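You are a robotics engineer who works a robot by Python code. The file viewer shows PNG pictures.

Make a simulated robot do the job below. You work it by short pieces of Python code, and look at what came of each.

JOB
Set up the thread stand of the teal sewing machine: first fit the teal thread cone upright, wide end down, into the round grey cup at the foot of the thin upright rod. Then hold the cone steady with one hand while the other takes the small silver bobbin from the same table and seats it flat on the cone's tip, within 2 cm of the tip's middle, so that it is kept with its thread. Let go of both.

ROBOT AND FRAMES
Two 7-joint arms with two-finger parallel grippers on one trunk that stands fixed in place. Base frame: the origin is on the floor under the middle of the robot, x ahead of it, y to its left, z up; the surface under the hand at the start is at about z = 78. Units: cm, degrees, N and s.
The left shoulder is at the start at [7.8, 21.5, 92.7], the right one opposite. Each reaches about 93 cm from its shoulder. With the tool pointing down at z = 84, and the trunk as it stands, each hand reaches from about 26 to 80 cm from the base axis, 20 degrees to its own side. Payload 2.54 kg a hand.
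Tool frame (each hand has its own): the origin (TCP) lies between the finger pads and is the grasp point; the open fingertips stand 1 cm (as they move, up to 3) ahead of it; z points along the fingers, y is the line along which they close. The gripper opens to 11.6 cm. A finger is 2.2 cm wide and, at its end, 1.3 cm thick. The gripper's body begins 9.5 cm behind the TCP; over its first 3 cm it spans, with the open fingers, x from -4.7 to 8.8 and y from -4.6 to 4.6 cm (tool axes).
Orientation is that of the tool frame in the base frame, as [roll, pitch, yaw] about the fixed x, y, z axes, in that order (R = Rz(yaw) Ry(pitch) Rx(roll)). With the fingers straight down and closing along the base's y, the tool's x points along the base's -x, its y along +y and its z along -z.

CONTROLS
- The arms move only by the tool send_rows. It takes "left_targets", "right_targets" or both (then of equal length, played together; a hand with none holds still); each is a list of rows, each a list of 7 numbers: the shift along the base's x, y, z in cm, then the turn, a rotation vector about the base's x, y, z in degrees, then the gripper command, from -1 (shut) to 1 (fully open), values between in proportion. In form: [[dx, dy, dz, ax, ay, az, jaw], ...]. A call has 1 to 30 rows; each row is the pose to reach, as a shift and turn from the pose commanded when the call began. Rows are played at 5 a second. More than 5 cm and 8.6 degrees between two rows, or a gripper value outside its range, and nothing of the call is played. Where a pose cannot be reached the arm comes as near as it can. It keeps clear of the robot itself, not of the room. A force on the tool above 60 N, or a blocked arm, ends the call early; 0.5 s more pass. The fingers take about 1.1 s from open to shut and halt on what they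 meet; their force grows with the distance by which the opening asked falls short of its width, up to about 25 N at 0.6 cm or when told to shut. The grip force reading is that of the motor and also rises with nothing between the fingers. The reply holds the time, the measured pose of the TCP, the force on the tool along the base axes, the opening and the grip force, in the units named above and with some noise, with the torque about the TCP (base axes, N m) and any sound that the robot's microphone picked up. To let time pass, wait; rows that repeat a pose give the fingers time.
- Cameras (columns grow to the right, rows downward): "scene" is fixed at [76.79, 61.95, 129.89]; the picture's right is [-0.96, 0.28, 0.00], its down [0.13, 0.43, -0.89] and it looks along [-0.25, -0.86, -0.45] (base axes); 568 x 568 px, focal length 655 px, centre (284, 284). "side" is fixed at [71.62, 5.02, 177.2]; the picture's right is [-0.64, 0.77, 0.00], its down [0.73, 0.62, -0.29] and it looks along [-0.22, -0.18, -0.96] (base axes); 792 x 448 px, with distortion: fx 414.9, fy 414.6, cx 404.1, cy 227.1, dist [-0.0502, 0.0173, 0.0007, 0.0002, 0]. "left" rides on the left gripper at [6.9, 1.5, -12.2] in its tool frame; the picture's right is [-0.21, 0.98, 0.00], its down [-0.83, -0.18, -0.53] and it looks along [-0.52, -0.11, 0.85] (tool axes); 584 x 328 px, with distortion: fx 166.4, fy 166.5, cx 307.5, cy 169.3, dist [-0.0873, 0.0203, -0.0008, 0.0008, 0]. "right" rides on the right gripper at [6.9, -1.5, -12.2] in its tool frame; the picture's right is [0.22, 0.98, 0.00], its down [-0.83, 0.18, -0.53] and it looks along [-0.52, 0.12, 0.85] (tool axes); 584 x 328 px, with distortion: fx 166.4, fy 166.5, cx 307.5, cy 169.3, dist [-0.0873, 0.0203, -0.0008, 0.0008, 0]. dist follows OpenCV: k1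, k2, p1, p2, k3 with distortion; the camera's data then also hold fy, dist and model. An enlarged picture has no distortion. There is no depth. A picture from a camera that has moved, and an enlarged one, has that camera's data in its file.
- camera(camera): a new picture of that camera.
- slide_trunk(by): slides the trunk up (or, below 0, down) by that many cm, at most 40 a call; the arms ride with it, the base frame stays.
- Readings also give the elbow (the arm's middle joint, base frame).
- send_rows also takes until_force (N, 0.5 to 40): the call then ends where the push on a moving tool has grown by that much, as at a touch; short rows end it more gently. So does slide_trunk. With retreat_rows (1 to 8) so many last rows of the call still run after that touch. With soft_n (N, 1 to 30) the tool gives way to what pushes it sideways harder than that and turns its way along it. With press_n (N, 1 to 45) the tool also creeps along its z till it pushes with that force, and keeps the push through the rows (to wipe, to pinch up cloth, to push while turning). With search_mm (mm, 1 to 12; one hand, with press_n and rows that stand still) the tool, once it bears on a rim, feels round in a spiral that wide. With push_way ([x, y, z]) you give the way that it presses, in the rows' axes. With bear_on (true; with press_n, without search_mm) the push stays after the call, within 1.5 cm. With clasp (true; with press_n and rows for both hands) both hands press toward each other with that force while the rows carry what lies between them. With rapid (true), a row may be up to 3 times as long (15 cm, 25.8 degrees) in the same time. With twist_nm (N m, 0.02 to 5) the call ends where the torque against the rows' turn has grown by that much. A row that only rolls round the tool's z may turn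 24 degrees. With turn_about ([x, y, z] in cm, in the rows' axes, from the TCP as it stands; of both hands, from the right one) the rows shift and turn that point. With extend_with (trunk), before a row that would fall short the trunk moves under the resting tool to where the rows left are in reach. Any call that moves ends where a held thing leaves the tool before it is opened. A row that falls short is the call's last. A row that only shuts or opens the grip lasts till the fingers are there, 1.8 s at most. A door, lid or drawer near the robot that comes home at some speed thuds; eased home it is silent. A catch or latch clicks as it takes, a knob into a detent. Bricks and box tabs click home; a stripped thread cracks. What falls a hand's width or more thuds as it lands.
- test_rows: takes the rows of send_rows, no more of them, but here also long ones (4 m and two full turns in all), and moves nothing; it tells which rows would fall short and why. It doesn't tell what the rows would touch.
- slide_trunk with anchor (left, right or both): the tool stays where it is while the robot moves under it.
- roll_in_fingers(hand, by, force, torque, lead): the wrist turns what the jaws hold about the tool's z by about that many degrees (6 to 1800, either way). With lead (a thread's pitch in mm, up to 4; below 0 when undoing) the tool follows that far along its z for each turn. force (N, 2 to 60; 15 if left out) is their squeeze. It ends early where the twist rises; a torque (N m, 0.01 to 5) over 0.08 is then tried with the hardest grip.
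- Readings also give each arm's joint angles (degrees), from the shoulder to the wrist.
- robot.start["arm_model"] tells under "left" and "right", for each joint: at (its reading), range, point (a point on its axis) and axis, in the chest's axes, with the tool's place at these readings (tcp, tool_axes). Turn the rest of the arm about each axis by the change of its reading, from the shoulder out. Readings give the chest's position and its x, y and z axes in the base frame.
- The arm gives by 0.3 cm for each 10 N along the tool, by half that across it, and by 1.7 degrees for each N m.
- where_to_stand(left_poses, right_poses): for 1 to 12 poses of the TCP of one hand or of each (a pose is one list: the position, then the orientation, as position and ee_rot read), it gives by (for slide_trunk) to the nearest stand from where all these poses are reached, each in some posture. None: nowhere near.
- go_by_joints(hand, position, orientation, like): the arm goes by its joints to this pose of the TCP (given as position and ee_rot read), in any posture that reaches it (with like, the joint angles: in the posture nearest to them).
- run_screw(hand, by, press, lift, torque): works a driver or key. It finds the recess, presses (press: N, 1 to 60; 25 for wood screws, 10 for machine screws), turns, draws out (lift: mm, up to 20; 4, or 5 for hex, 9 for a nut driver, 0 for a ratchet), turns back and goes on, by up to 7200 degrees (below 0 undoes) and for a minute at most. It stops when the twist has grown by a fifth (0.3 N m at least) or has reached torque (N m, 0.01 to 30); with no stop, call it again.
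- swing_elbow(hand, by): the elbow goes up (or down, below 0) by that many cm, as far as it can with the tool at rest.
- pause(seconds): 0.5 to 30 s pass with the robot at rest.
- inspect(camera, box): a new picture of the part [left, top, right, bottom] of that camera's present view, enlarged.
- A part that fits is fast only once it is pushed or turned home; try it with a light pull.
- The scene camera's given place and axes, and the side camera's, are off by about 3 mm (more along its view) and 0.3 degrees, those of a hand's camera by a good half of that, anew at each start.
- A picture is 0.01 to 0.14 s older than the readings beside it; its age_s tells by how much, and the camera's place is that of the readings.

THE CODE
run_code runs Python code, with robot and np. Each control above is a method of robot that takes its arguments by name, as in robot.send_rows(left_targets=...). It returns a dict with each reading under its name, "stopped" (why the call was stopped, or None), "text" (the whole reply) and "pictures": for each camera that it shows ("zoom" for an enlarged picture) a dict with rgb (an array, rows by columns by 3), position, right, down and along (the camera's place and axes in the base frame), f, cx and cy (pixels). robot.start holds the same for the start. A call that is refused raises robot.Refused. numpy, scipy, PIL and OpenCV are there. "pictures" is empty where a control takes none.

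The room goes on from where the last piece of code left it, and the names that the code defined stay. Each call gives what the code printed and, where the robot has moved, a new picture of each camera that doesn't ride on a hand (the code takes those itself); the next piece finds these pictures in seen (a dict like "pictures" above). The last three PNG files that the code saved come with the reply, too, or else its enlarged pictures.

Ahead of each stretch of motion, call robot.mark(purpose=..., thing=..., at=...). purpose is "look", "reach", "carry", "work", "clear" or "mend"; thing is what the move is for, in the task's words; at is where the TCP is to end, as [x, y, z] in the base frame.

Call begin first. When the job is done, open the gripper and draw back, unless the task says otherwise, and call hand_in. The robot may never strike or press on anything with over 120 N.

Request:
begin()

```text
The code runs in /workdir/runs/start0.
clock: 0.0
left_position: [40.71, 1.87, 113.23]
left_ee_rot: [-180.0, 0.0, -179.8]
left_contact_force: [-0.1, -0.5, -0.2]
left_ft_torque: [0.02, -0.01, -0.01]
left_grip_width: 11.59
left_gripper_force: 0.1
left_joint angles: [145.3, 15.4, -93.4, 71.4, 140.0, -115.2, 66.3]
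left_elbow: [27.5, 28.79, 120.94]
right_position: [35.85, -32.14, 100.98]
right_ee_rot: [179.9, -0.1, 180.0]
right_contact_force: [-0.7, 0.5, -0.5]
right_ft_torque: [0.01, -0.01, 0.0]
right_grip_width: 11.6
right_gripper_force: 0.1
right_joint angles: [2.6, 124.8, 32.8, 108.3, -43.8, 106.2, -145.0]
right_elbow: [8.71, -49.77, 113.72]
trunk travel left (down, up): [-16.4, 12.5]
chest position: [4.83, -0.05, 92.78]
chest axes: [[1.0, 0.0004, 0.0], [-0.0004, 1.0, 0.0], [0.0, 0.0, 1.0]]
at 0 s; pictures: scene, side
```

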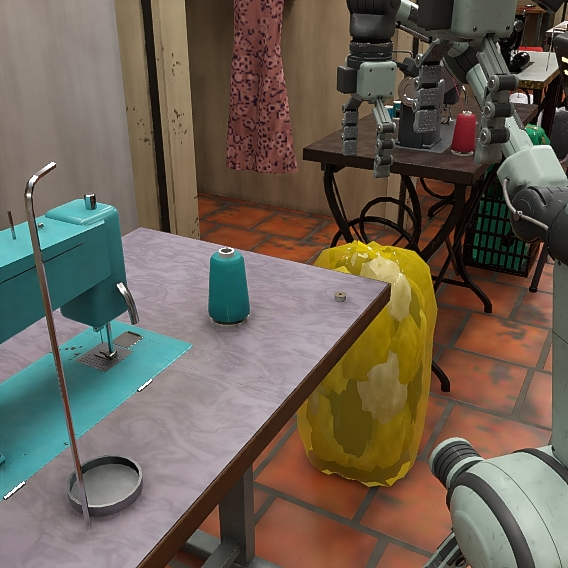

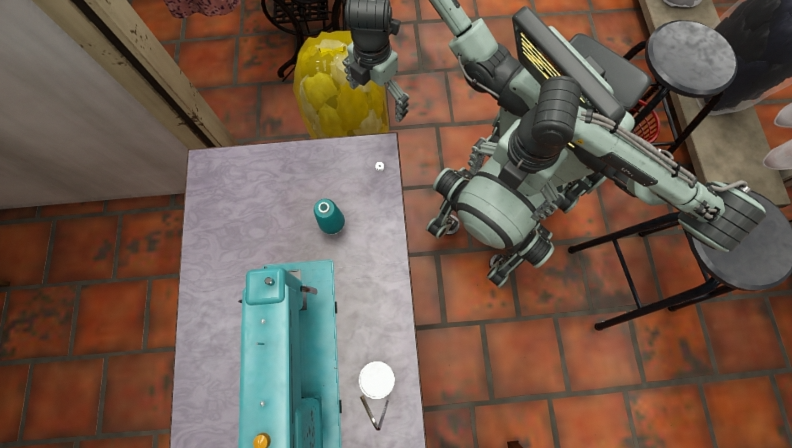

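```python
import json
from PIL import Image
st=robot.start
print(st.keys())
print(st['arm_model'])
for k,v in st['pictures'].items():
    print(k,{a:b for a,b in v.items() if a!='rgb'})
Z={}
def zoom(name,cam,box):
    r=robot.inspect(camera=cam,box=box)
    p=r['pictures']['zoom']; Z[name]=p
    Image.fromarray(p['rgb']).save(name+'.png')
    print(name,p['rgb'].shape,{a:b for a,b in p.items() if a!='rgb'})
    return p
zoom('sc_cone','scene',[180,235,280,335])
zoom('sc_cup','scene',[50,430,160,540])
zoom('sc_bob','scene',[295,255,385,345])
```

```text
dict_keys(['stopped', 'text', 'clock', 'left_position', 'left_ee_rot', 'left_contact_force', 'left_ft_torque', 'left_grip_width', 'left_gripper_force', 'left_joint angles', 'left_elbow', 'right_position', 'right_ee_rot', 'right_contact_force', 'right_ft_torque', 'right_grip_width', 'right_gripper_force', 'right_joint angles', 'right_elbow', 'trunk travel left (down, up)', 'chest position', 'chest axes', 'pictures', 'arm_model'])
{'left': {'at': [145.3, 15.37, -93.45, 71.42, 140.02, -115.17, 66.32], 'range': [[-66.0, 170.0], [-23.0, 147.0], [-147.0, 147.0], [2.0, 144.0], [-164.0, 164.0], [-115.0, 115.0], [-172.0, 172.0]], 'point': [[3.0, 15.06, 0.0], [3.0, 21.5, 0.0], [8.76, 24.28, 8.32], [22.61, 28.85, 28.11], [27.49, 20.96, 34.14], [35.92, 1.82, 43.99], [35.92, 1.81, 38.49]], 'axis': [[0.0, -1.0, 0.0], [-0.8221, 0.0, 0.5693], [-0.549, -0.265, -0.7927], [0.8115, 0.058, -0.5814], [-0.3645, 0.8279, -0.4263], [-0.9152, -0.4029, 0.0002], [-0.0003, 0.0011, 1.0]], 'slides': [False, False, False, False, False, False, False], 'tcp': [35.93, 1.79, 20.49], 'tool_axes': [[-1.0, -0.0014, -0.0003], [-0.0014, 1.0, -0.0011], [0.0003, -0.0011, -1.0]]}, 'right': {'at': [2.57, 124.85, 32.77, 108.25, -43.81, 106.16, -145.02], 'range': [[-66.0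, 170.0], [-23.0, 147.0], [-147.0, 147.0], [2.0, 144.0], [-164.0, 164.0], [-115.0, 115.0], [-172.0, 172.0]], 'point': [[3.0, -15.06, 0.0], [3.0, -21.5, 0.0], [2.73, -30.12, 5.99], [3.74, -49.61, 20.94], [12.77, -44.98, 25.36], [30.96, -32.24, 31.79], [30.96, -32.24, 26.29]], 'axis': [[0.0, -1.0, 0.0], [-0.999, 0.0, -0.0448], [-0.0256, -0.8207, 0.5708], [-0.5717, 0.4804, 0.6651], [0.7868, 0.5508, 0.2784], [-0.5735, 0.8192, 0.0003], [0.0, 0.0003, -1.0]], 'slides': [False, False, False, False, False, False, False], 'tcp': [30.96, -32.24, 8.29], 'tool_axes': [[-1.0, -0.0003, 0.0], [-0.0003, 1.0, 0.0003], [0.0, 0.0003, -1.0]]}}
scene {'position': array([ 76.79,  61.95, 129.89]), 'right': array([-0.9589,  0.2838,  0.    ]), 'down': array([ 0.1279,  0.4321, -0.8927]), 'along': array([-0.2533, -0.856 , -0.4507]), 'f': 655.2, 'cx': 284.0, 'cy': 284.0, 'age_s': 0.019}
right {'position': array([ 28.98, -33.78, 113.16]), 'right': array([-2.160e-01,  9.764e-01, -4.000e-04]), 'down': array([0.8256, 0.1828, 0.5338]), 'along': array([ 0.5214,  0.115 , -0.8455]), 'f': 166.4, 'cx': 307.5, 'cy': 169.3, 'fy': 166.5, 'dist': array([-0.0873,  0.0203, -0.0008,  0.0008,  0.    ]), 'model': 'radial', 'age_s': 0.022}
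left {'position': array([ 34. ,   3.3, 125.4]), 'right': array([2.112e-01, 9.775e-01, 7.000e-04]), 'down': array([ 0.8261, -0.179 ,  0.5342]), 'along': array([ 0.5223, -0.1123, -0.8453]), 'f': 166.4, 'cx': 307.5, 'cy': 169.3, 'fy': 166.5, 'dist': array([-0.0873,  0.0203, -0.0008,  0.0008,  0.    ]), 'model': 'radial', 'age_s': 0.032}
side {'position': array([ 71.62,   5.02, 177.2 ]), 'right': array([-0.643 ,  0.7659,  0.    ]), 'down': array([ 0.7337,  0.616 , -0.2868]), 'along': array([-0.2197, -0.1844, -0.958 ]), 'f': 414.9, 'cx': 404.1, 'cy': 227.1, 'fy': 414.6, 'dist': array([-0.0502,  0.0173,  0.0007,  0.0002,  0.    ]), 'model': 'radial', 'age_s': 0.038}
sc_cone (568, 568, 3) {'position': array([ 76.79,  61.95, 129.89]), 'right': array([-0.9589,  0.2838,  0.    ]), 'down': array([ 0.1279,  0.4321, -0.8927]), 'along': array([-0.2533, -0.856 , -0.4507]), 'f': 3721.8, 'cx': 590.7, 'cy': 278.3, 'age_s': 0.019}
sc_cup (568, 568, 3) {'position': array([ 76.79,  61.95, 129.89]), 'right': array([-0.9589,  0.2838,  0.    ]), 'down': array([ 0.1279,  0.4321, -0.8927]), 'along': array([-0.2533, -0.856 , -0.4507]), 'f': 3383.5, 'cx': 1208.3, 'cy': -753.9, 'age_s': 0.019}
sc_bob (568, 568, 3) {'position': array([ 76.79,  61.95, 129.89]), 'right': array([-0.9589,  0.2838,  0.    ]), 'down': array([ 0.1279,  0.4321, -0.8927]), 'along': array([-0.2533, -0.856 , -0.4507]), 'f': 4135.3, 'cx': -69.4, 'cy': 183.0, 'age_s': 0.019}
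at 0 s; pictures: sc_cone.png, sc_cup.png, sc_bob.png
```

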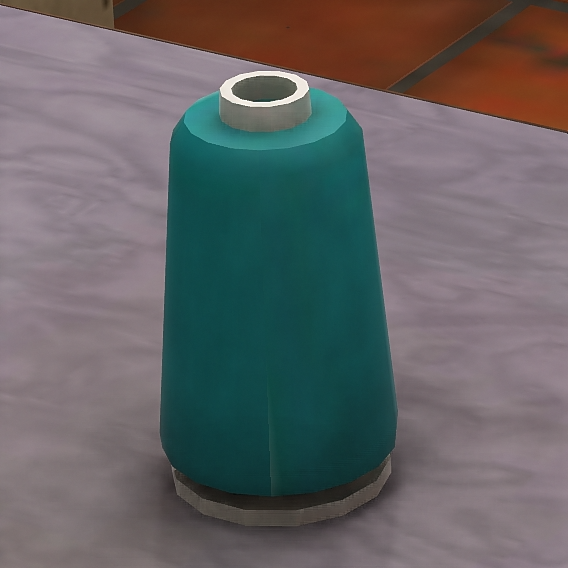

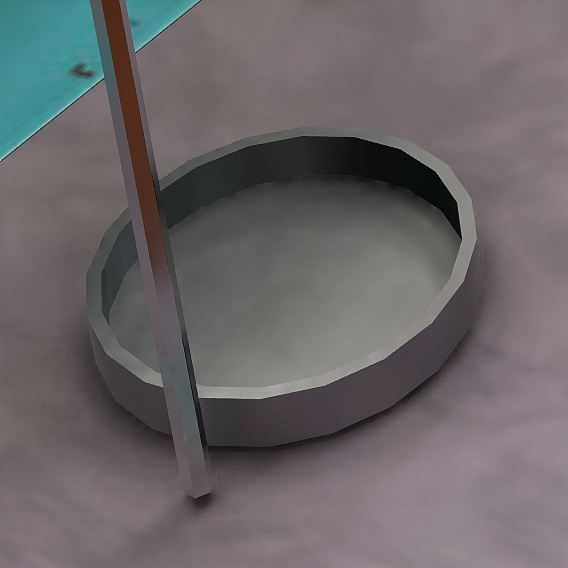

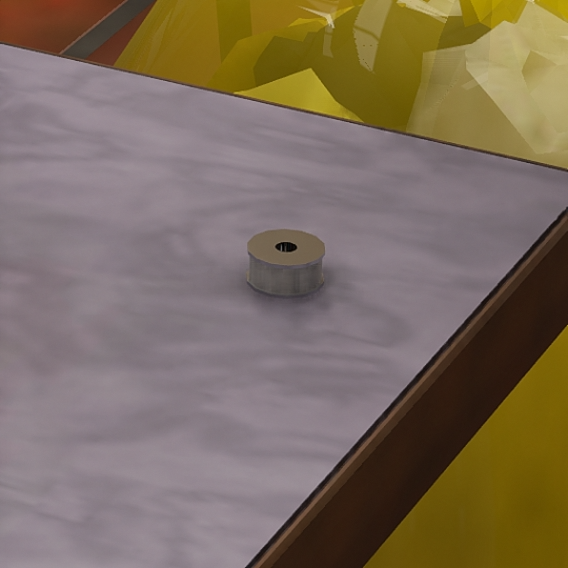

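```python
zoom('sd_cone','side',[290,180,370,250])
zoom('sd_cup','side',[335,350,425,440])
zoom('sd_bob','side',[345,130,415,200])
```

```text
sd_cone (447, 792, 3) {'position': array([ 71.62,   5.02, 177.2 ]), 'right': array([-0.643 ,  0.7659,  0.    ]), 'down': array([ 0.7337,  0.616 , -0.2868]), 'along': array([-0.2197, -0.1844, -0.958 ]), 'f': 2636.0, 'cx': 868.6, 'cy': 300.8, 'age_s': 0.038}
sd_cup (447, 792, 3) {'position': array([ 71.62,   5.02, 177.2 ]), 'right': array([-0.643 ,  0.7659,  0.    ]), 'down': array([ 0.7337,  0.616 , -0.2868]), 'along': array([-0.2197, -0.1844, -0.958 ]), 'f': 2008.4, 'cx': 514.2, 'cy': -597.6, 'age_s': 0.038}
sd_bob (447, 792, 3) {'position': array([ 71.62,   5.02, 177.2 ]), 'right': array([-0.643 ,  0.7659,  0.    ]), 'down': array([ 0.7337,  0.616 , -0.2868]), 'along': array([-0.2197, -0.1844, -0.958 ]), 'f': 2632.8, 'cx': 549.4, 'cy': 619.4, 'age_s': 0.038}
at 0 s; pictures: sd_cone.png, sd_cup.png, sd_bob.png
```

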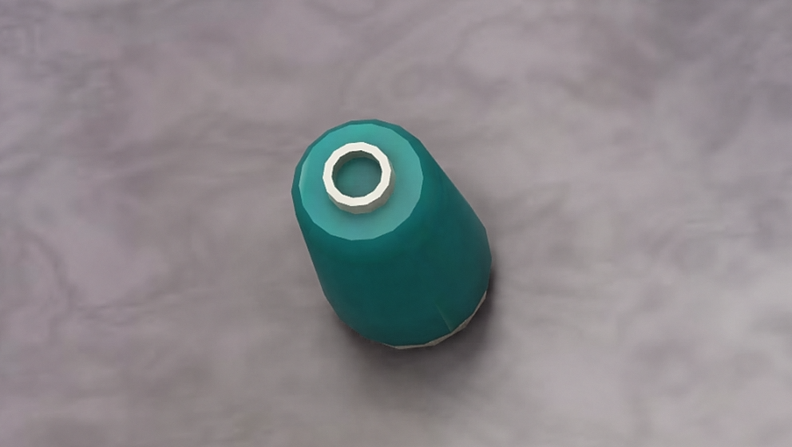

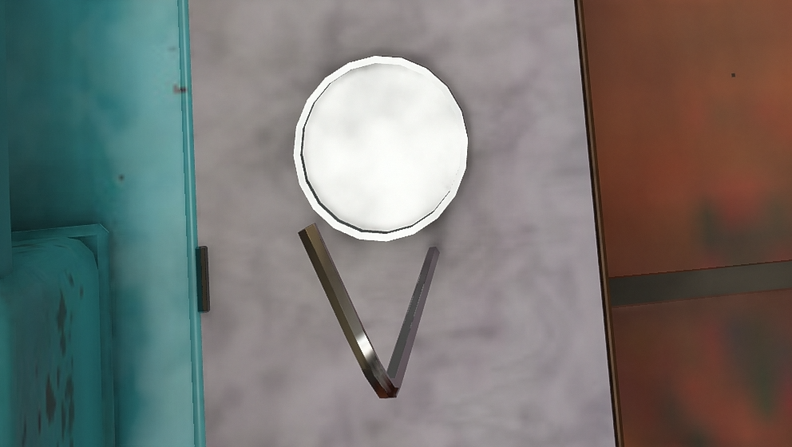

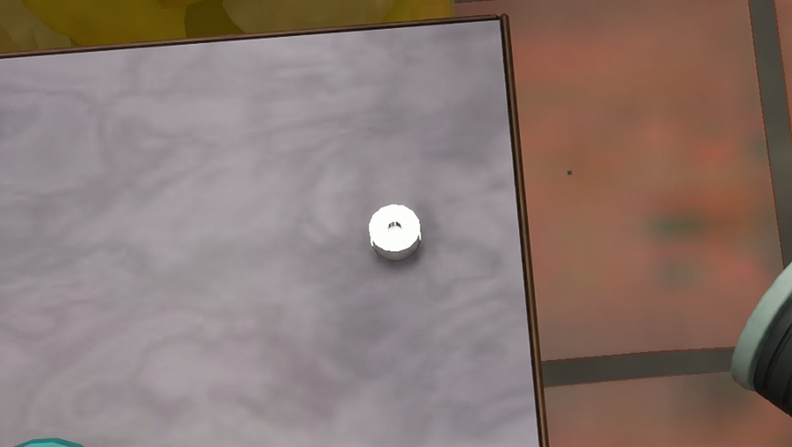

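```python
zoom('sc_rod','scene',[0,140,120,260])
for h in ['left','right']:
    p=robot.camera(camera=h)['pictures'][h]; Z[h+'0']=p
    Image.fromarray(p['rgb']).resize((1168,656),Image.LANCZOS).save(h+'0.png')
```

```text
sc_rod (568, 568, 3) {'position': array([ 76.79,  61.95, 129.89]), 'right': array([-0.9589,  0.2838,  0.    ]), 'down': array([ 0.1279,  0.4321, -0.8927]), 'along': array([-0.2533, -0.856 , -0.4507]), 'f': 3101.5, 'cx': 1344.3, 'cy': 681.6, 'age_s': 0.019}
at 0 s; pictures: sc_rod.png, left0.png, right0.png
```

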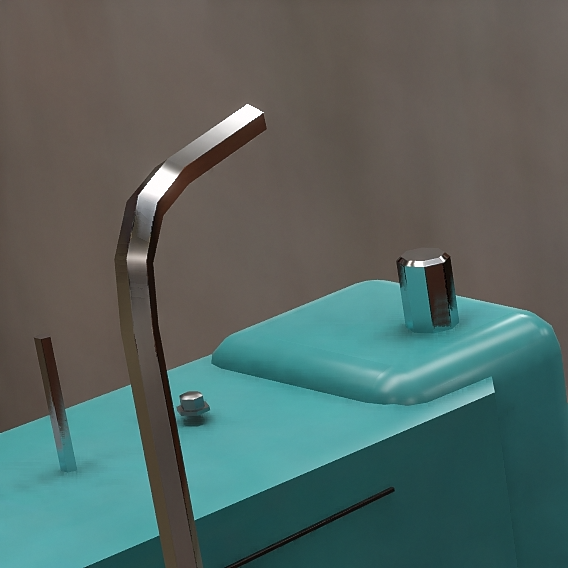

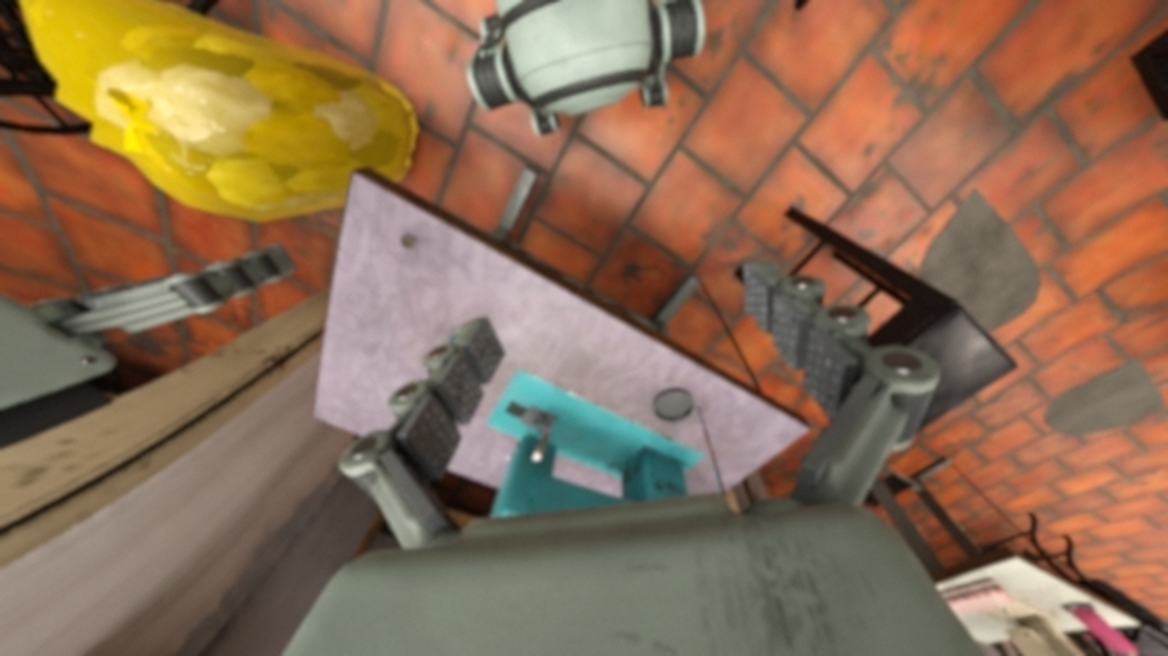

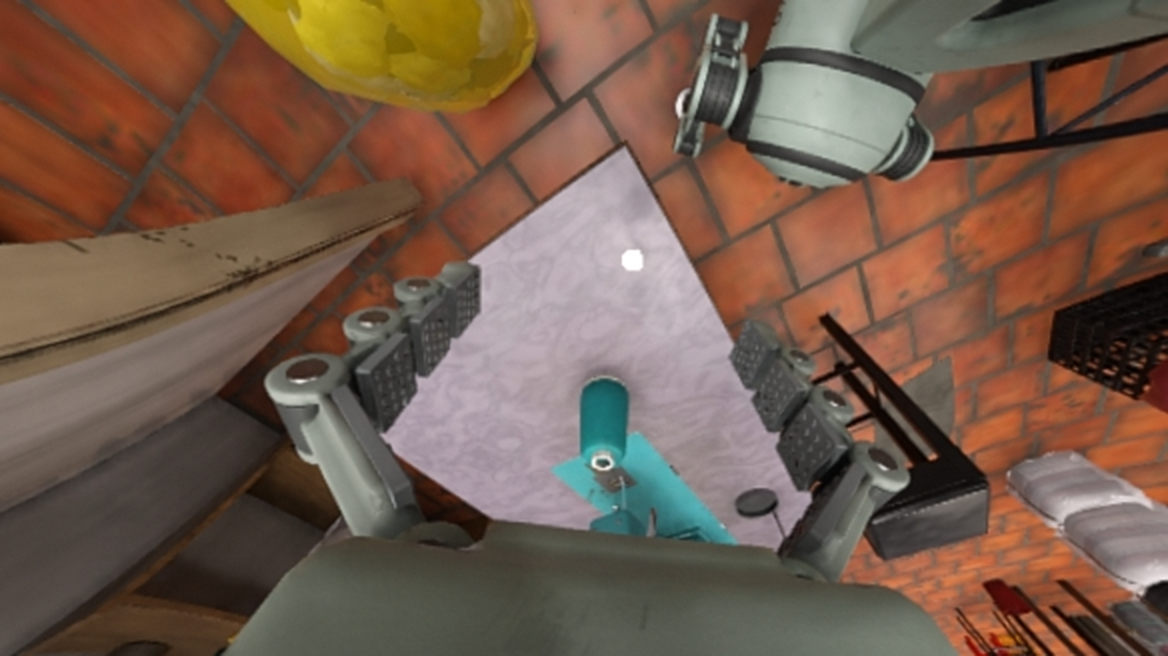

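```python
import cv2
from scipy.spatial.transform import Rotation as Rot
np.set_printoptions(precision=2,suppress=True,linewidth=160)
def ray(p,u,v):
    if 'dist' in p:
        K=np.array([[p['f'],0,p['cx']],[0,p.get('fy',p['f']),p['cy']],[0,0,1]])
        x,y=cv2.undistortPointsIter(np.array([[[u,v]]],float),K,np.array(p['dist']),None,None,(3,100,1e-9))[0,0]
    else:
        x,y=(u-p['cx'])/p['f'],(v-p['cy'])/p['f']
    d=x*np.array(p['right'])+y*np.array(p['down'])+np.array(p['along'])
    return np.array(p['position'],float),d/np.linalg.norm(d)
def proj(p,X):
    X=np.atleast_2d(X)-p['position']
    c=np.stack([X@p['right'],X@p['down'],X@p['along']],1)
    K=np.array([[p['f'],0,p['cx']],[0,p.get('fy',p['f']),p['cy']],[0,0,1]])
    return cv2.projectPoints(c,np.zeros(3),np.zeros(3),K,np.array(p.get('dist',np.zeros(5))))[0][:,0]
def tri(*obs):
    A=np.zeros((3,3));b=np.zeros(3);rs=[]
    for n,u,v in obs:
        o,d=ray(Z[n],u,v);M=np.eye(3)-np.outer(d,d);A+=M;b+=M@o;rs.append((o,M))
    X=np.linalg.solve(A,b)
    return X,[round(float(np.linalg.norm(M@(X-o))),2) for o,M in rs]
def onz(n,u,v,z):
    o,d=ray(Z[n],u,v);return o+d*(z-o[2])/d[2]
Z['scene']=st['pictures']['scene'];Z['side']=st['pictures']['side']
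print('tip',tri(('sc_cone',264.5,88),('sd_cone',357,173.5)))
print('tip3',tri(('sc_cone',264.5,88),('sd_cone',357,173.5),('right0',301,230.5)))
print('bob',tri(('sc_bob',286,246.5),('sd_bob',394.5,228)))
print('bob3',tri(('sc_bob',286,246.5),('sd_bob',394.5,228),('right0',316,130)))
print('cup',tri(('sc_cup',281,260),('sd_cup',380.5,149)))
print('rodfoot',tri(('sc_cup',197,490),('sd_cup',434,250)))
print('rodend',tri(('sc_rod',256,116),('sd_cup',307,229)))
print('corner',tri(('scene',390,284),('sd_bob',505,17)))
print('knob',tri(('sc_rod',424,256),('side',268,282)))
for uv in [(398,133),(189,150),(423,447),(171,447),(332,260),(340,447),(265,265)]:
    print(uv,onz('side',*uv,78))
```

```text
tip (array([ 59.3 , -28.78,  89.19]), [0.17, 0.17])
tip3 (array([ 59.4 , -28.54,  89.49]), [0.27, 0.18, 0.14])
bob (array([ 39.98, -29.61,  78.33]), [0.22, 0.22])
bob3 (array([ 40.1 , -29.46,  78.52]), [0.27, 0.2, 0.09])
cup (array([80.36,  4.43, 78.54]), [0.15, 0.15])
rodfoot (array([82.27,  9.18, 77.34]), [0.05, 0.05])
rodend (array([ 80.24,   4.44, 113.9 ]), [0.12, 0.12])
corner (array([ 29.18, -32.88,  77.11]), [0.19, 0.19])
knob (array([ 78.16, -21.61, 102.48]), [0.23, 0.23])
(398, 133) [ 29.7  -32.31  78.  ]
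(189, 150) [ 69.42 -72.22  78.  ]
(423, 447) [84.51 21.22 78.  ]
(171, 447) [120.52 -20.89  78.  ]
(332, 260) [ 66.62 -22.17  78.  ]
(340, 447) [96.17  7.39 78.  ]
(265, 265) [ 78.13 -33.89  78.  ]
at 0 s; pictures: none, as the robot has not moved
```

```python
zoom('sc_rh','scene',[270,0,460,190])
zoom('sd_rh','side',[320,10,440,130])
zoom('sd_mach','side',[225,250,345,330])
```

```text
sc_rh (568, 568, 3) {'position': array([ 76.79,  61.95, 129.89]), 'right': array([-0.96,  0.28,  0.  ]), 'down': array([ 0.13,  0.43, -0.89]), 'along': array([-0.25, -0.86, -0.45]), 'f': 1958.8, 'cx': 41.9, 'cy': 849.0, 'age_s': 0.019}
sd_rh (447, 792, 3) {'position': array([ 71.62,   5.02, 177.2 ]), 'right': array([-0.64,  0.77,  0.  ]), 'down': array([ 0.73,  0.62, -0.29]), 'along': array([-0.22, -0.18, -0.96]), 'f': 1505.0, 'cx': 484.9, 'cy': 800.8, 'age_s': 0.038}
sd_mach (447, 792, 3) {'position': array([ 71.62,   5.02, 177.2 ]), 'right': array([-0.64,  0.77,  0.  ]), 'down': array([ 0.73,  0.62, -0.29]), 'along': array([-0.22, -0.18, -0.96]), 'f': 2285.8, 'cx': 1058.2, 'cy': -126.4, 'age_s': 0.038}
at 0 s; pictures: sc_rh.png, sd_rh.png, sd_mach.png
```

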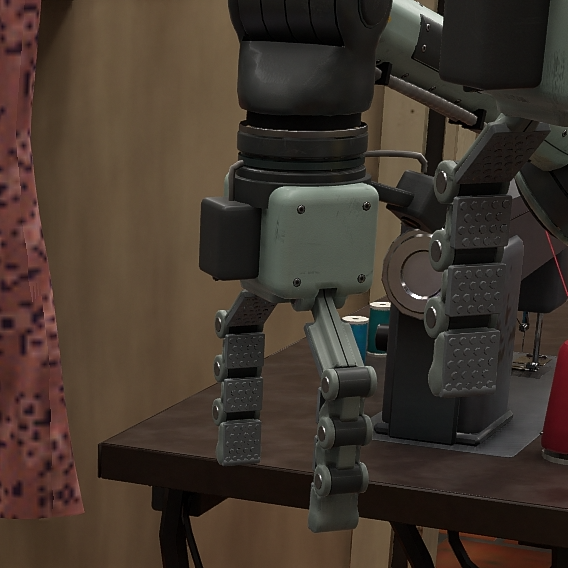

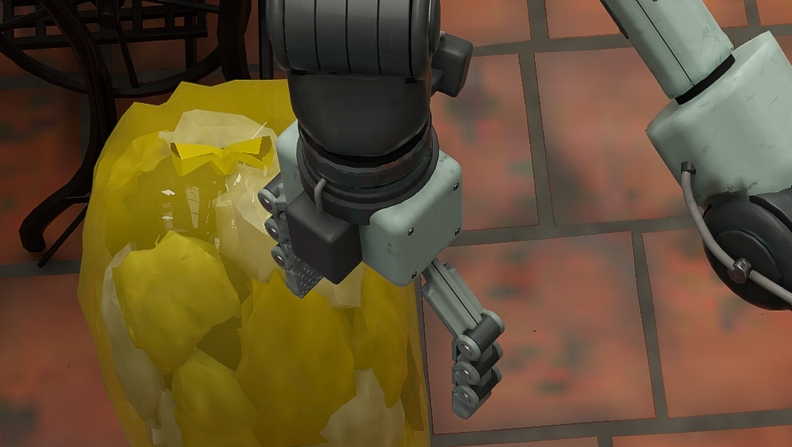

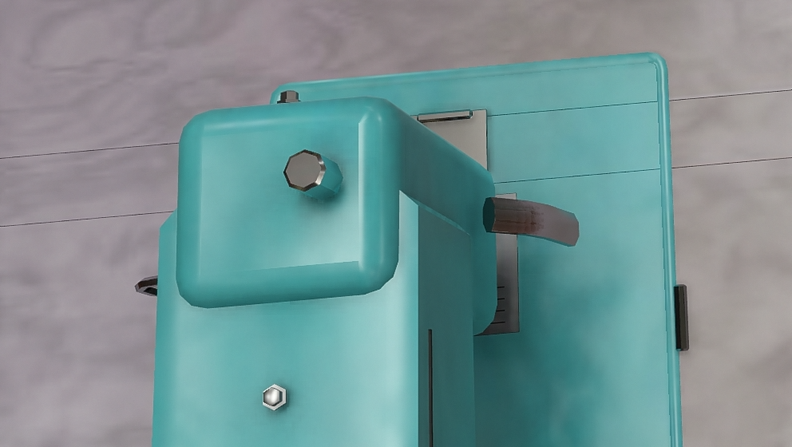

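```python
zoom('sc_rf','scene',[320,90,415,185])
zoom('sc_lh','scene',[370,0,550,180])
zoom('sc_mach','scene',[20,190,210,380])
```

```text
sc_rf (568, 568, 3) {'position': array([ 76.79,  61.95, 129.89]), 'right': array([-0.96,  0.28,  0.  ]), 'down': array([ 0.13,  0.43, -0.89]), 'along': array([-0.25, -0.86, -0.45]), 'f': 3917.7, 'cx': -215.2, 'cy': 1159.9, 'age_s': 0.019}
sc_lh (568, 568, 3) {'position': array([ 76.79,  61.95, 129.89]), 'right': array([-0.96,  0.28,  0.  ]), 'down': array([ 0.13,  0.43, -0.89]), 'along': array([-0.25, -0.86, -0.45]), 'f': 2067.7, 'cx': -271.4, 'cy': 896.2, 'age_s': 0.019}
sc_mach (568, 568, 3) {'position': array([ 76.79,  61.95, 129.89]), 'right': array([-0.96,  0.28,  0.  ]), 'down': array([ 0.13,  0.43, -0.89]), 'along': array([-0.25, -0.86, -0.45]), 'f': 1958.8, 'cx': 789.2, 'cy': 281.0, 'age_s': 0.019}
at 0 s; pictures: sc_rf.png, sc_lh.png, sc_mach.png
```

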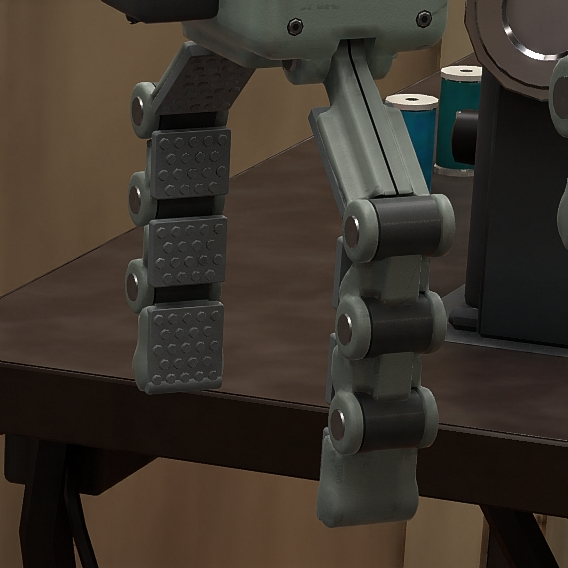

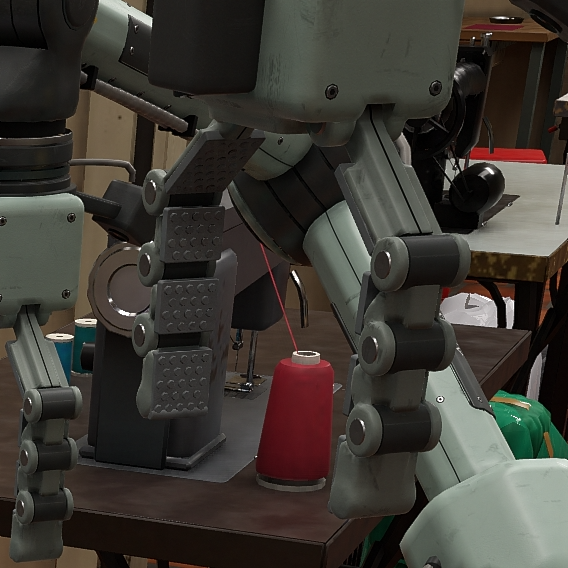

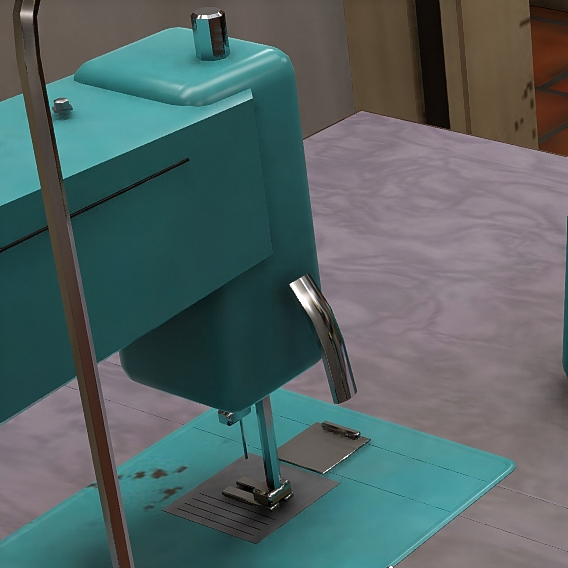

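```python
from scipy.optimize import least_squares
print('lever end',tri(('sc_mach',345,397),('sd_mach',572,231)))
print('lever top',tri(('sc_mach',300,280),('sd_mach',491,214)))
print('arm corner',tri(('sc_mach',252,90),('sd_mach',401,191)))
print('bed corner',tri(('sc_mach',514,463),('sd_mach',660,56)))
def circfit(obs,x0):
    def res(x):
        r=[]
        for n,pts in obs:
            for u,v in pts:
                P=onz(n,u,v,x[2]); r.append(np.hypot(P[0]-x[0],P[1]-x[1])-x[3])
        return r
    s=least_squares(res,x0);return s.x,np.array(res(s.x))
cup_sc=[(326,127),(373,132),(417,146),(449,168),(470,199),(477,234),(468,274),(445,311),(408,346),(355,373),(300,391),(244,399),(145,383),(109,357),(88,320),(86,283),(101,243),(128,208),(172,172),(219,148),(273,132)]
cup_sd=[(380,56),(430,70),(461,110),(468,146),(455,196),(415,234),(383,241),(335,228),(302,190),(294,152),(305,102),(348,63)]
print('cup outer',circfit([('sc_cup',cup_sc),('sd_cup',cup_sd)],[80,4,79,4]))
for z in [78.5,78.8,79.1,79.4]:
    for n,pts in [('sc_cup',cup_sc),('sd_cup',cup_sd)]:
        P=np.array([onz(n,u,v,z) for u,v in pts])
        s=least_squares(lambda x:np.hypot(P[:,0]-x[0],P[:,1]-x[1])-x[2],[80,4,4]);print(z,n,s.x)
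# cone profile from scene
p=Z['sc_cone'];tip=tri(('sc_cone',264.5,88),('sd_cone',357,173.5))[0]
dep=lambda p,X:(X-p['position'])@p['along']
tip_sc=onz('sc_cone',264.5,88,tip[2])
for dz in [0,0.9,1.5,5,10.5,11,11.5,12]:
    X=tip_sc-[0,0,dz];print(dz,proj(p,X),'px/cm',p['f']/dep(p,X))
p=Z['sc_bob'];X=onz('sc_bob',286,246.5,78.4);print('bob px/cm',p['f']/dep(p,X),proj(p,X-[0,0,1]))
p=Z['sd_bob'];print(p['f']/dep(p,X))
def RM(e):return Rot.from_euler('xyz',e,degrees=True).as_matrix()
for h,ns in [('right',['sc_rf','sd_rh','right0']),('left',['sc_lh','left0'])]:
    P=np.array(st[h+'_position']);R=RM(st[h+'_ee_rot'])
    pts=np.array([P+R@[x,y,1] for y in(-5.8,5.8) for x in (-1.1,1.1)])
    for n in ns: print(n,proj(Z[n],pts).round(0).tolist())
```

```text
lever end (array([ 74.4 , -18.08,  84.86]), [0.14, 0.14])
lever top (array([ 75.73, -19.51,  90.34]), [0.16, 0.16])
arm corner (array([ 76.7 , -19.84,  99.43]), [0.15, 0.15])
bed corner (array([ 66.45, -22.31,  77.35]), [0.17, 0.17])
cup outer (array([80.25,  4.39, 78.56,  4.02]), array([ 0.03,  0.03,  0.06,  0.08,  0.08,  0.09,  0.1 ,  0.1 ,  0.1 , -0.02, -0.05, -0.07, -0.05, -0.08, -0.09, -0.1 , -0.11, -0.11, -0.07, -0.03,  0.01,
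       -0.15, -0.15, -0.16, -0.12, -0.02,  0.11,  0.13,  0.17,  0.17,  0.11,  0.09, -0.07]))
78.5 sc_cup [80.16  4.32  4.02]
78.5 sd_cup [80.44  4.39  4.03]
78.8 sc_cup [80.14  4.66  4.  ]
78.8 sd_cup [80.41  4.39  4.02]
79.1 sc_cup [80.12  4.99  3.97]
79.1 sd_cup [80.38  4.39  4.01]
79.4 sc_cup [80.1   5.33  3.95]
79.4 sd_cup [80.36  4.4   4.  ]
0 [[264.34  88.26]] px/cm 37.0402479781679
0.9 [[265.65 118.66]] px/cm 36.89132040206046
1.5 [[266.52 138.79]] px/cm 36.79269889771708
5 [[271.5  254.13]] px/cm 36.22775459359954
10.5 [[279.02 428.38]] px/cm 35.37421159848952
11 [[279.69 443.81]] px/cm 35.29860688606862
11.5 [[280.35 459.18]] px/cm 35.2233246617808
12 [[281.01 474.49]] px/cm 35.14836286668165
bob px/cm 37.29692801745133 [[284.38 279.66]]
24.374896880774138
sc_rf [[139.0, 386.0], [212.0, 380.0], [304.0, 506.0], [384.0, 498.0]]
sd_rh [[307.0, 301.0], [331.0, 276.0], [455.0, 411.0], [480.0, 386.0]]
right0 [[244.0, 156.0], [244.0, 133.0], [364.0, 179.0], [374.0, 159.0]]
sc_lh [[147.0, 411.0], [203.0, 407.0], [322.0, 499.0], [385.0, 493.0]]
left0 [[252.0, 177.0], [243.0, 157.0], [373.0, 154.0], [373.0, 131.0]]
at 0 s; pictures: none, as the robot has not moved
```

```python
zoom('r_cone','right',[252,183,350,243])
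zoom('r_bob','right',[267,103,365,158])
zoom('l_cup','left',[288,175,386,230])
```

```text
r_cone (327, 584, 3) {'position': array([ 28.98, -33.78, 113.16]), 'right': array([-0.22,  0.98, -0.  ]), 'down': array([0.83, 0.18, 0.53]), 'along': array([ 0.52,  0.12, -0.85]), 'f': 877.9, 'cx': 327.8, 'cy': -72.5, 'age_s': 0.022}
r_bob (327, 584, 3) {'position': array([ 28.98, -33.78, 113.16]), 'right': array([-0.22,  0.98, -0.  ]), 'down': array([0.83, 0.18, 0.53]), 'along': array([ 0.52,  0.12, -0.85]), 'f': 963.5, 'cx': 241.3, 'cy': 392.4, 'age_s': 0.022}
l_cup (327, 584, 3) {'position': array([ 34. ,   3.3, 125.4]), 'right': array([0.21, 0.98, 0.  ]), 'down': array([ 0.83, -0.18,  0.53]), 'along': array([ 0.52, -0.11, -0.85]), 'f': 957.6, 'cx': 116.1, 'cy': -33.1, 'age_s': 0.032}
at 0 s; pictures: r_cone.png, r_bob.png, l_cup.png
```

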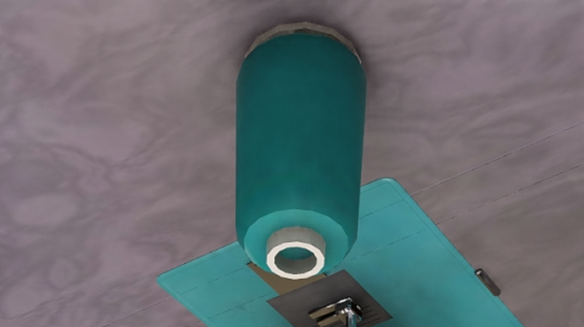

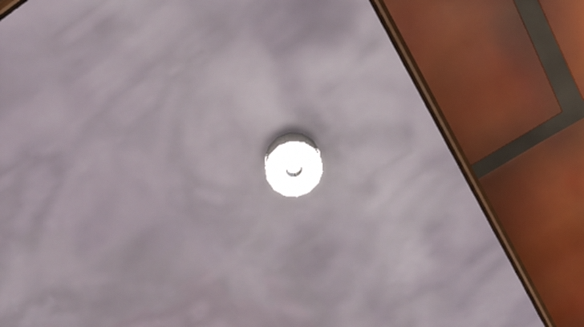

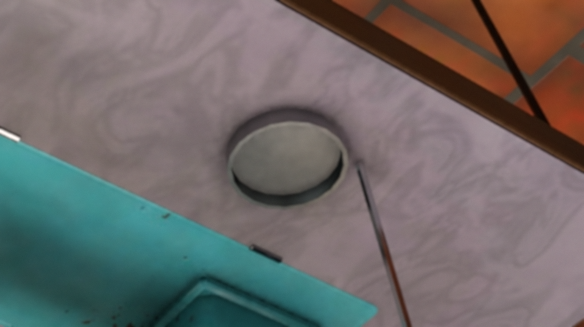

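```python
zoom('l_bob','left',[145,78,243,133])
zoom('r_cup','right',[330,223,428,278])
zoom('sd_rf','side',[330,55,430,130])
```

```text
l_bob (327, 584, 3) {'position': array([ 34. ,   3.3, 125.4]), 'right': array([0.21, 0.98, 0.  ]), 'down': array([ 0.83, -0.18,  0.53]), 'along': array([ 0.52, -0.11, -0.85]), 'f': 865.0, 'cx': 925.3, 'cy': 518.7, 'age_s': 0.032}
r_cup (327, 584, 3) {'position': array([ 28.98, -33.78, 113.16]), 'right': array([-0.22,  0.98, -0.  ]), 'down': array([0.83, 0.18, 0.53]), 'along': array([ 0.52,  0.12, -0.85]), 'f': 866.5, 'cx': -104.7, 'cy': -282.8, 'age_s': 0.022}
sd_rf (447, 792, 3) {'position': array([ 71.62,   5.02, 177.2 ]), 'right': array([-0.64,  0.77,  0.  ]), 'down': array([ 0.73,  0.62, -0.29]), 'along': array([-0.22, -0.18, -0.96]), 'f': 2422.6, 'cx': 538.2, 'cy': 1016.5, 'age_s': 0.038}
at 0 s; pictures: l_bob.png, r_cup.png, sd_rf.png
```

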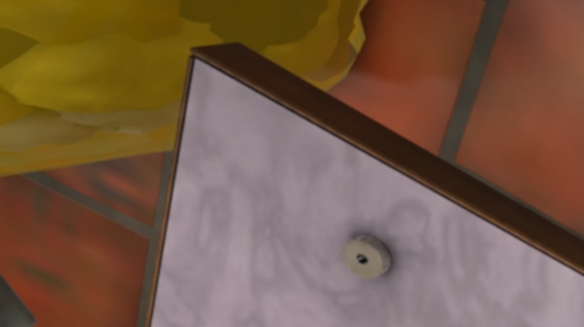

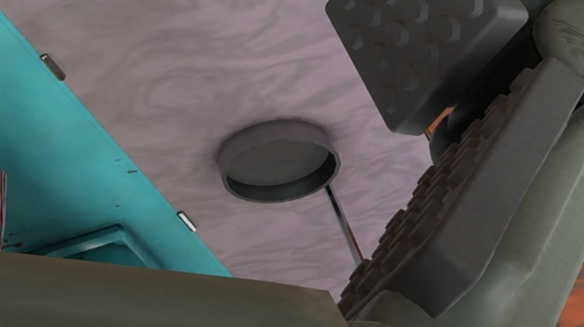

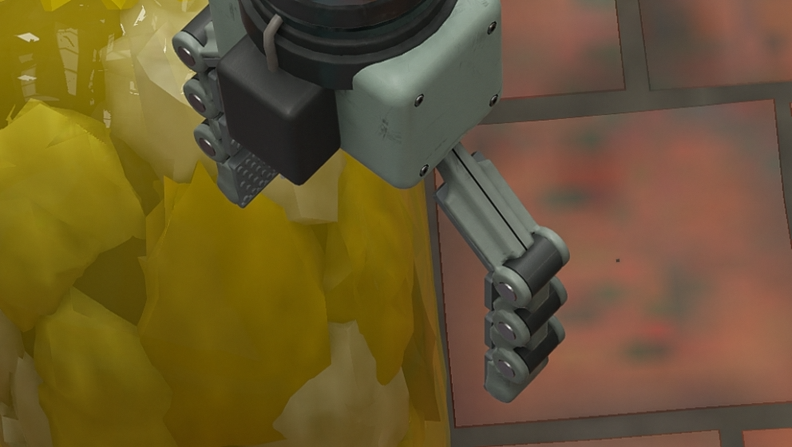

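```python
CAM={'sc':0,'sd':1,'l':2,'r':3}
def camof(n):
    return {'scene':0,'side':1,'left0':2,'right0':3}.get(n,CAM.get(n.split('_')[0]))
def corr(n,e):
    p=dict(Z[n]);d=e[6*camof(n):6*camof(n)+6]
    A=np.stack([p['right'],p['down'],p['along']],1)
    p['position']=p['position']+A@d[:3]
    A=A@Rot.from_rotvec(np.radians(d[3:])).as_matrix()
    p['right'],p['down'],p['along']=A.T
    return p
cs=proj(Z['sc_cup'],np.array([80.14,4.66,78.8]))[0];cd=proj(Z['sd_cup'],np.array([80.41,4.39,78.8]))[0]
OBS={'tip':[('sc_cone',264.5,88,1.5),('sd_cone',357,173.5,1.5),('r_cone',295.5,260,2)],
 'bob':[('sc_bob',286,246.5,1.5),('sd_bob',394.5,228,1.5),('r_bob',293.5,169,2),('l_bob',362.5,258.5,2)],
 'cup':[('sc_cup',*cs,2),('sd_cup',*cd,1.5),('l_cup',287,163,2),('r_cup',281,171.5,2)],
 'bed':[('sc_mach',514,463,3),('sd_mach',660,56,3),('r_cone',388,179,3)],
 'rodfoot':[('sc_cup',197,490,3),('sd_cup',434,250,3),('l_cup',361,163,3)],
 'rodend':[('sc_rod',256,116,4),('sd_cup',307,229,3)]}
KN=[]
def known(h,r,n,loc,uv,s):
    KN.append((n,np.array(r[h+'_position'])+RM(r[h+'_ee_rot'])@loc,np.array(uv),s))
known('right',st,'sc_rf',[0,-5.8,1],(184.5,391),5)
known('left',st,'sc_lh',[0,-5.8,1],(179.5,416.5),4)
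known('right',st,'sd_rf',[-1.1,-5.8,1],(243,208),5)
def bundle():
    names=list(OBS)
    x0=np.concatenate([np.zeros(24)]+[tri(*[o[:3] for o in OBS[k]])[0] for k in names])
    sig=np.array([.25,.25,.4,.25,.25,.25]*2+[.15,.15,.22,.15,.15,.15]*2)
    def res(x):
        r=list(x[:24]/sig)
        for i,k in enumerate(names):
            X=x[24+3*i:27+3*i]
            for n,u,v,s in OBS[k]: r+=list((proj(corr(n,x),X)[0]-[u,v])/s)
        for n,X,uv,s in KN: r+=list((proj(corr(n,x),X)[0]-uv)/s)
        return np.array(r)
    s=least_squares(res,x0);sd=np.sqrt(np.diag(np.linalg.inv(s.jac.T@s.jac)))
    L={k:s.x[24+3*i:27+3*i] for i,k in enumerate(names)}
    for i,k in enumerate(names):print(k,L[k],'+-',sd[24+3*i:27+3*i])
    print(s.x[:24].reshape(4,6));print('res',s.fun[24:])
    return s.x[:24],L
E,L=bundle()
AM=st['arm_model'];CH=np.array(st['chest position'])
def fk(h,q,ch=CH):
    m=AM[h];R=np.eye(3);t=np.zeros(3);pts=[]
    for i in range(7):
        a=np.array(m['axis'][i]);a/=np.linalg.norm(a);p=np.array(m['point'][i])
        pts.append(R@p+t+ch)
        Ri=Rot.from_rotvec(a*np.radians(q[i]-m['at'][i])).as_matrix()
        t=R@(p-Ri@p)+t;R=R@Ri
    return R@np.array(m['tcp'])+t+ch,R@np.array(m['tool_axes']).T,np.array(pts)
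def ori(head,pitch,flip=False):
    h,p=np.radians([head,pitch])
    z=np.array([np.cos(h)*np.cos(p),np.sin(h)*np.cos(p),-np.sin(p)]);y=np.array([-np.sin(h),np.cos(h),0])*(-1 if flip else 1)
    return np.stack([np.cross(y,z),y,z],1)
def eul(R):return Rot.from_matrix(R).as_euler('xyz',degrees=True)
def ik(h,P,R,q0,ch=CH,w=0.003):
    lo,hi=np.array(AM[h]['range']).T
    def res(q):
        p,r,_=fk(h,q,ch)
        return np.concatenate([p-P,30*Rot.from_matrix(r@R.T).as_rotvec(),w*(q-q0)])
    s=least_squares(res,np.clip(q0,lo+.01,hi-.01),bounds=(lo,hi))
    return s.x,np.linalg.norm(s.fun[:6])
rng=np.random.default_rng(0)
for h,P,R in [('left',[58,-27.5,85.5],ori(-40,25)),('left',[79,4.5,86],ori(5,25)),('right',[39,-30,80],ori(20,45)),('right',[79.4,3.2,92],ori(58,45))]:
    lo,hi=np.array(AM[h]['range']).T
    print(h,P)
    for i in range(7):
        q0=np.array(AM[h]['at']) if i==0 else rng.uniform(lo,hi)
        q,e=ik(h,np.array(P),R,q0)
        if e<.3 or i==0:print('  ',i,q.round(0),round(e,2),fk(h,q)[2][3])
```

```text
tip [ 59.43 -28.32  89.64] +- [0.11 0.13 0.13]
bob [ 40.2  -29.2   78.86] +- [0.1  0.13 0.16]
cup [80.24  4.76 79.09] +- [0.16 0.15 0.19]
bed [ 66.53 -21.84  77.9 ] +- [0.15 0.17 0.21]
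rodfoot [82.24  9.58 77.93] +- [0.18 0.18 0.23]
rodend [ 80.23   4.73 114.12] +- [0.15 0.17 0.14]
[[ 0.02 -0.1  -0.    0.06 -0.14 -0.07]
 [ 0.13  0.02 -0.16 -0.03  0.12 -0.09]
 [-0.09  0.05 -0.25 -0.06 -0.11  0.01]
 [ 0.1  -0.03  0.22  0.08  0.    0.06]]
res [ 0.03 -0.19 -0.03  0.22 -0.01 -0.28 -0.31  0.33 -0.07 -0.52  0.61  0.31 -0.55 -0.25  0.07  0.05  0.18 -0.16  0.44  0.75 -0.52 -0.24 -0.   -0.08 -0.02  0.06
  0.03 -0.09  0.32 -0.08 -0.3   0.87 -0.42 -0.18 -0.21  0.    0.17 -0.19  0.18 -0.06  0.27 -0.58  0.26  0.41]
left [58, -27.5, 85.5]
   0 [ 105.    0. -100.   96.   37.  -52.   85.] 0.0 [ 41.75  19.71 101.45]
   1 [ 118.   -3. -112.   96.   39.  -44.  100.] 0.01 [ 38.91  17.52 108.51]
left [79, 4.5, 86]
   0 [ 112.   17. -117.   85.   44.  -61.   96.] 0.0 [ 39.61  30.04 104.83]
   1 [  79.   19.  -69.   85. -162.   78. -115.] 0.0 [41.06 30.87 86.79]
   2 [ 104.   20. -105.   85. -142.   66.  -92.] 0.0 [ 40.47  31.62 100.52]
   3 [ 103.   20. -104.   85. -143.   67.  -92.] 0.01 [ 40.55  31.73 100.03]
   4 [  48.  -23.   -6.   85.  150.   72. -169.] 0.0 [33.17  7.59 72.92]
   5 [ 72.  16. -59.  85.  12. -80.  58.] 0.0 [40.65 29.19 83.19]
   6 [ 93.  21. -89.  85.  30. -72.  79.] 0.0 [41.1  32.32 94.62]
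right [39, -30, 80]
   0 [ -22.   59.   50.  144.  -96.   84. -168.] 2.99 [  2.86 -52.39  76.87]
right [79.4, 3.2, 92]
   0 [ -66.  147.   75.   87.  -80.   37. -172.] 11.14 [ 35.81 -39.   104.68]
   1 [ 122.    2. -147.   43.    5.   51.  129.] 0.0 [ 38.35 -21.81 110.03]
at 0 s; pictures: none, as the robot has not moved
```

```python
from scipy.spatial.transform import Slerp
from math import comb
CMD={h:[np.array(st[h+'_position'],float),RM(st[h+'_ee_rot']),1.0] for h in ['left','right']}
def bez(C,t):
    C=np.array(C,float);n=len(C)-1
    return sum(comb(n,i)*t**i*(1-t)**(n-i)*C[i] for i in range(n+1))
ss=lambda t:(lambda u:u*u*(3-2*u))(np.clip(t,0,1))
def slerp(A,B,t):return Slerp([0,1],Rot.from_matrix([A,B]))(np.clip(t,0,1)).as_matrix()
def timed(f,vmax=3.5,wmax=6.5,ramp=4):
    T=np.linspace(0,1,301);S=[f(t) for t in T]
    c=np.concatenate([[0],np.cumsum([max(np.linalg.norm(b[0]-a[0])/vmax,np.degrees(Rot.from_matrix(b[1]@a[1].T).magnitude())/wmax,1e-9) for a,b in zip(S,S[1:])])])
    n=2
    while True:
        v=np.array([min(1,(i+.6)/ramp,(n-i-.6)/ramp) for i in range(n)])
        if v.sum()>=c[-1]:break
        n+=1
    return [f(t) for t in np.interp(np.cumsum(v)/v.sum()*c[-1],c,T)]
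def rows(h,poses):
    P0,R0,_=CMD[h]
    return [[float(a) for a in [*(P-P0),*np.degrees(Rot.from_matrix(R@R0.T).as_rotvec()),j]] for P,R,j in poses]
def go(h,poses,**k):
    global last
    r=robot.send_rows(**{h+'_targets':rows(h,poses)},**k);last=r
    if r['stopped']: CMD[h]=[np.array(r[h+'_position'],float),RM(r[h+'_ee_rot']),poses[-1][2]]
    else: CMD[h]=list(poses[-1])
    print(r['text']);return r
TZ=77.9
RG=ori(-40,22);PG=np.array([L['tip'][0],L['tip'][1],TZ+7.4])-1.1*RG[:,2]
P0,R0,_=CMD['left']
C=[P0,P0+[4,-6,-8],PG-15*RG[:,2],PG]
path1=timed(lambda t:(bez(C,t),slerp(R0,RG,1-(1-min(t/0.85,1))**1.4),1.0))
q=np.array(AM['left']['at'])
for P,R,j in path1:
    q,e=ik('left',P,R,q);pts=fk('left',q)[2];print(P,q.round(0),round(e,2),pts[3],pts[5])
print(robot.test_rows(left_targets=rows('left',path1))['text'])
RC=ori(20,22);PC=np.array([L['cup'][0],L['cup'][1],TZ+7.7])-1.1*RC[:,2]
print(robot.test_rows(left_targets=rows('left',path1+[(np.array([61,-12,90.]),ori(-15,22),0),(PC+[0,0,3],RC,0),(PC,RC,0)]))['text'])
RB=ori(100,50,True);RT=ori(52,50,True)
print(robot.test_rows(right_targets=rows('right',[(np.array([40.5,-33,86.]),RB,0),(np.array([40.4,-30.4,81.]),RB,0),(np.array([45,-26,92.]),ori(90,50,True),0),(np.array([79.5,3.8,96]),RT,0),(np.array([79.5,3.8,93]),RT,0)]))['text'])
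q=np.array(AM['right']['at'])
for P,R in [(np.array([40.4,-30.4,81.]),RB),(np.array([60,-12,95.]),ori(75,50,True)),(np.array([79.5,3.8,96]),RT),(np.array([79.5,3.8,93]),RT)]:
    q,e=ik('right',P,R,q);pts=fk('right',q)[2];print(P,q.round(0),round(e,2),pts[3],pts[5])
```

```text
[ 40.8    1.74 113.05] [ 145.   16.  -93.   72.  140. -114.   66.] 0.0 [ 27.37  29.1  120.86] [ 40.48   1.86 136.55]
[ 41.03   1.37 112.57] [ 145.   17.  -93.   75.  138. -112.   66.] 0.0 [ 27.3   29.55 120.78] [ 39.86   1.81 136.04]
[ 41.41   0.72 111.76] [ 145.   18.  -92.   78.  136. -108.   65.] 0.0 [ 27.21  30.26 120.63] [ 38.89   1.72 135.1 ]
[ 41.95  -0.27 110.55] [ 145.   19.  -92.   83.  133. -103.   65.] 0.0 [ 27.17  31.18 120.35] [ 37.59   1.57 133.57]
[ 42.56  -1.51 109.11] [145.  21. -91.  89. 129. -96.  64.] 0.0 [ 27.23  32.06 119.98] [ 36.26   1.34 131.57]
[ 43.2   -2.9  107.56] [144.  22. -91.  94. 124. -90.  65.] 0.0 [ 27.41  32.77 119.56] [ 35.06   1.03 129.25]
[ 43.89  -4.44 105.9 ] [143.  23. -91. 100. 119. -83.  66.] 0.0 [ 27.72  33.25 119.12] [ 34.04   0.63 126.63]
[ 44.62  -6.12 104.14] [142.  23. -92. 105. 113. -77.  68.] 0.0 [ 28.16  33.43 118.7 ] [ 33.23   0.13 123.72]
[ 45.43  -7.98 102.27] [141.  23. -93. 109. 106. -70.  71.] 0.0 [ 28.77  33.26 118.29] [ 32.66  -0.51 120.53]
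[ 46.34 -10.   100.29] [139.  22. -95. 113.  97. -64.  75.] 0.0 [ 29.61  32.64 117.87] [ 32.38  -1.3  117.06]
[ 47.39 -12.22  98.18] [137.  20. -97. 116.  86. -59.  80.] 0.0 [ 30.8   31.51 117.27] [ 32.43  -2.28 113.34]
[ 48.56 -14.52  96.07] [134.  17. -99. 118.  74. -55.  87.] 0.0 [ 32.44  29.97 116.25] [ 32.86  -3.43 109.59]
[ 49.84 -16.83  94.03] [ 130.   14. -101.  118.   61.  -54.   92.] 0.0 [ 34.38  28.21 114.65] [ 33.64  -4.72 106.  ]
[ 51.26 -19.14  92.07] [ 126.   11. -103.  116.   50.  -53.   96.] 0.0 [ 36.32  26.38 112.6 ] [ 34.76  -6.16 102.64]
[ 52.84 -21.42  90.22] [ 121.    8. -105.  113.   41.  -53.   98.] 0.0 [ 37.99  24.52 110.37] [36.19 -7.75 99.62]
[ 54.62 -23.65  88.49] [ 117.    5. -106.  109.   35.  -52.   99.] 0.0 [ 39.18  22.52 108.42] [37.93 -9.65 97.3 ]
[ 56.31 -25.5   87.16] [ 115.    2. -107.  103.   34.  -50.   99.] 0.0 [ 39.8   20.68 107.13] [ 39.62 -11.49  95.96]
[ 57.61 -26.76  86.3 ] [ 114.   -0. -108.  100.   34.  -48.   98.] 0.0 [ 40.13  19.43 106.24] [ 40.92 -12.75  95.1 ]
[ 58.42 -27.47  85.84] [ 113.   -1. -108.   97.   33.  -47.   98.] 0.0 [ 40.29  18.71 105.73] [ 41.73 -13.46  94.64]
[ 58.65 -27.67  85.71] [ 113.   -2. -109.   96.   33.  -47.   98.] 0.0 [ 40.33  18.51 105.58] [ 41.96 -13.66  94.51]
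every row is in reach
every row is in reach
right hand would fall short: row 4, 5 (row 4: joint 1, 2 at its end (1 is at the shoulder); short by 14.3 cm and 12.0 degrees; another posture of the arm reaches the last pose; with extend_with the robot looks for a place from which the rows are in reach)
[ 40.4 -30.4  81. ] [ -5. 117.  -4. 110. -25.  73. -96.] 0.0 [ 11.12 -52.88 108.17] [ 43.03 -45.27  99.  ]
[ 60. -12.  95.] [-32. 147.  32.  88.  -7.  57. -63.] 0.0 [ 24.97 -39.73 117.37] [ 56.09 -26.59 113.  ]
[79.5  3.8 96. ] [-66. 147.  80.  79. -67.  47.  -7.] 11.02 [ 35.76 -38.97 104.84] [ 60.72 -16.28 109.63]
[79.5  3.8 93. ] [-66. 147.  77.  80. -66.  44.  -7.] 10.74 [ 35.8  -38.99 104.73] [ 60.9  -16.12 107.43]
at 0 s; pictures: scene, side
```

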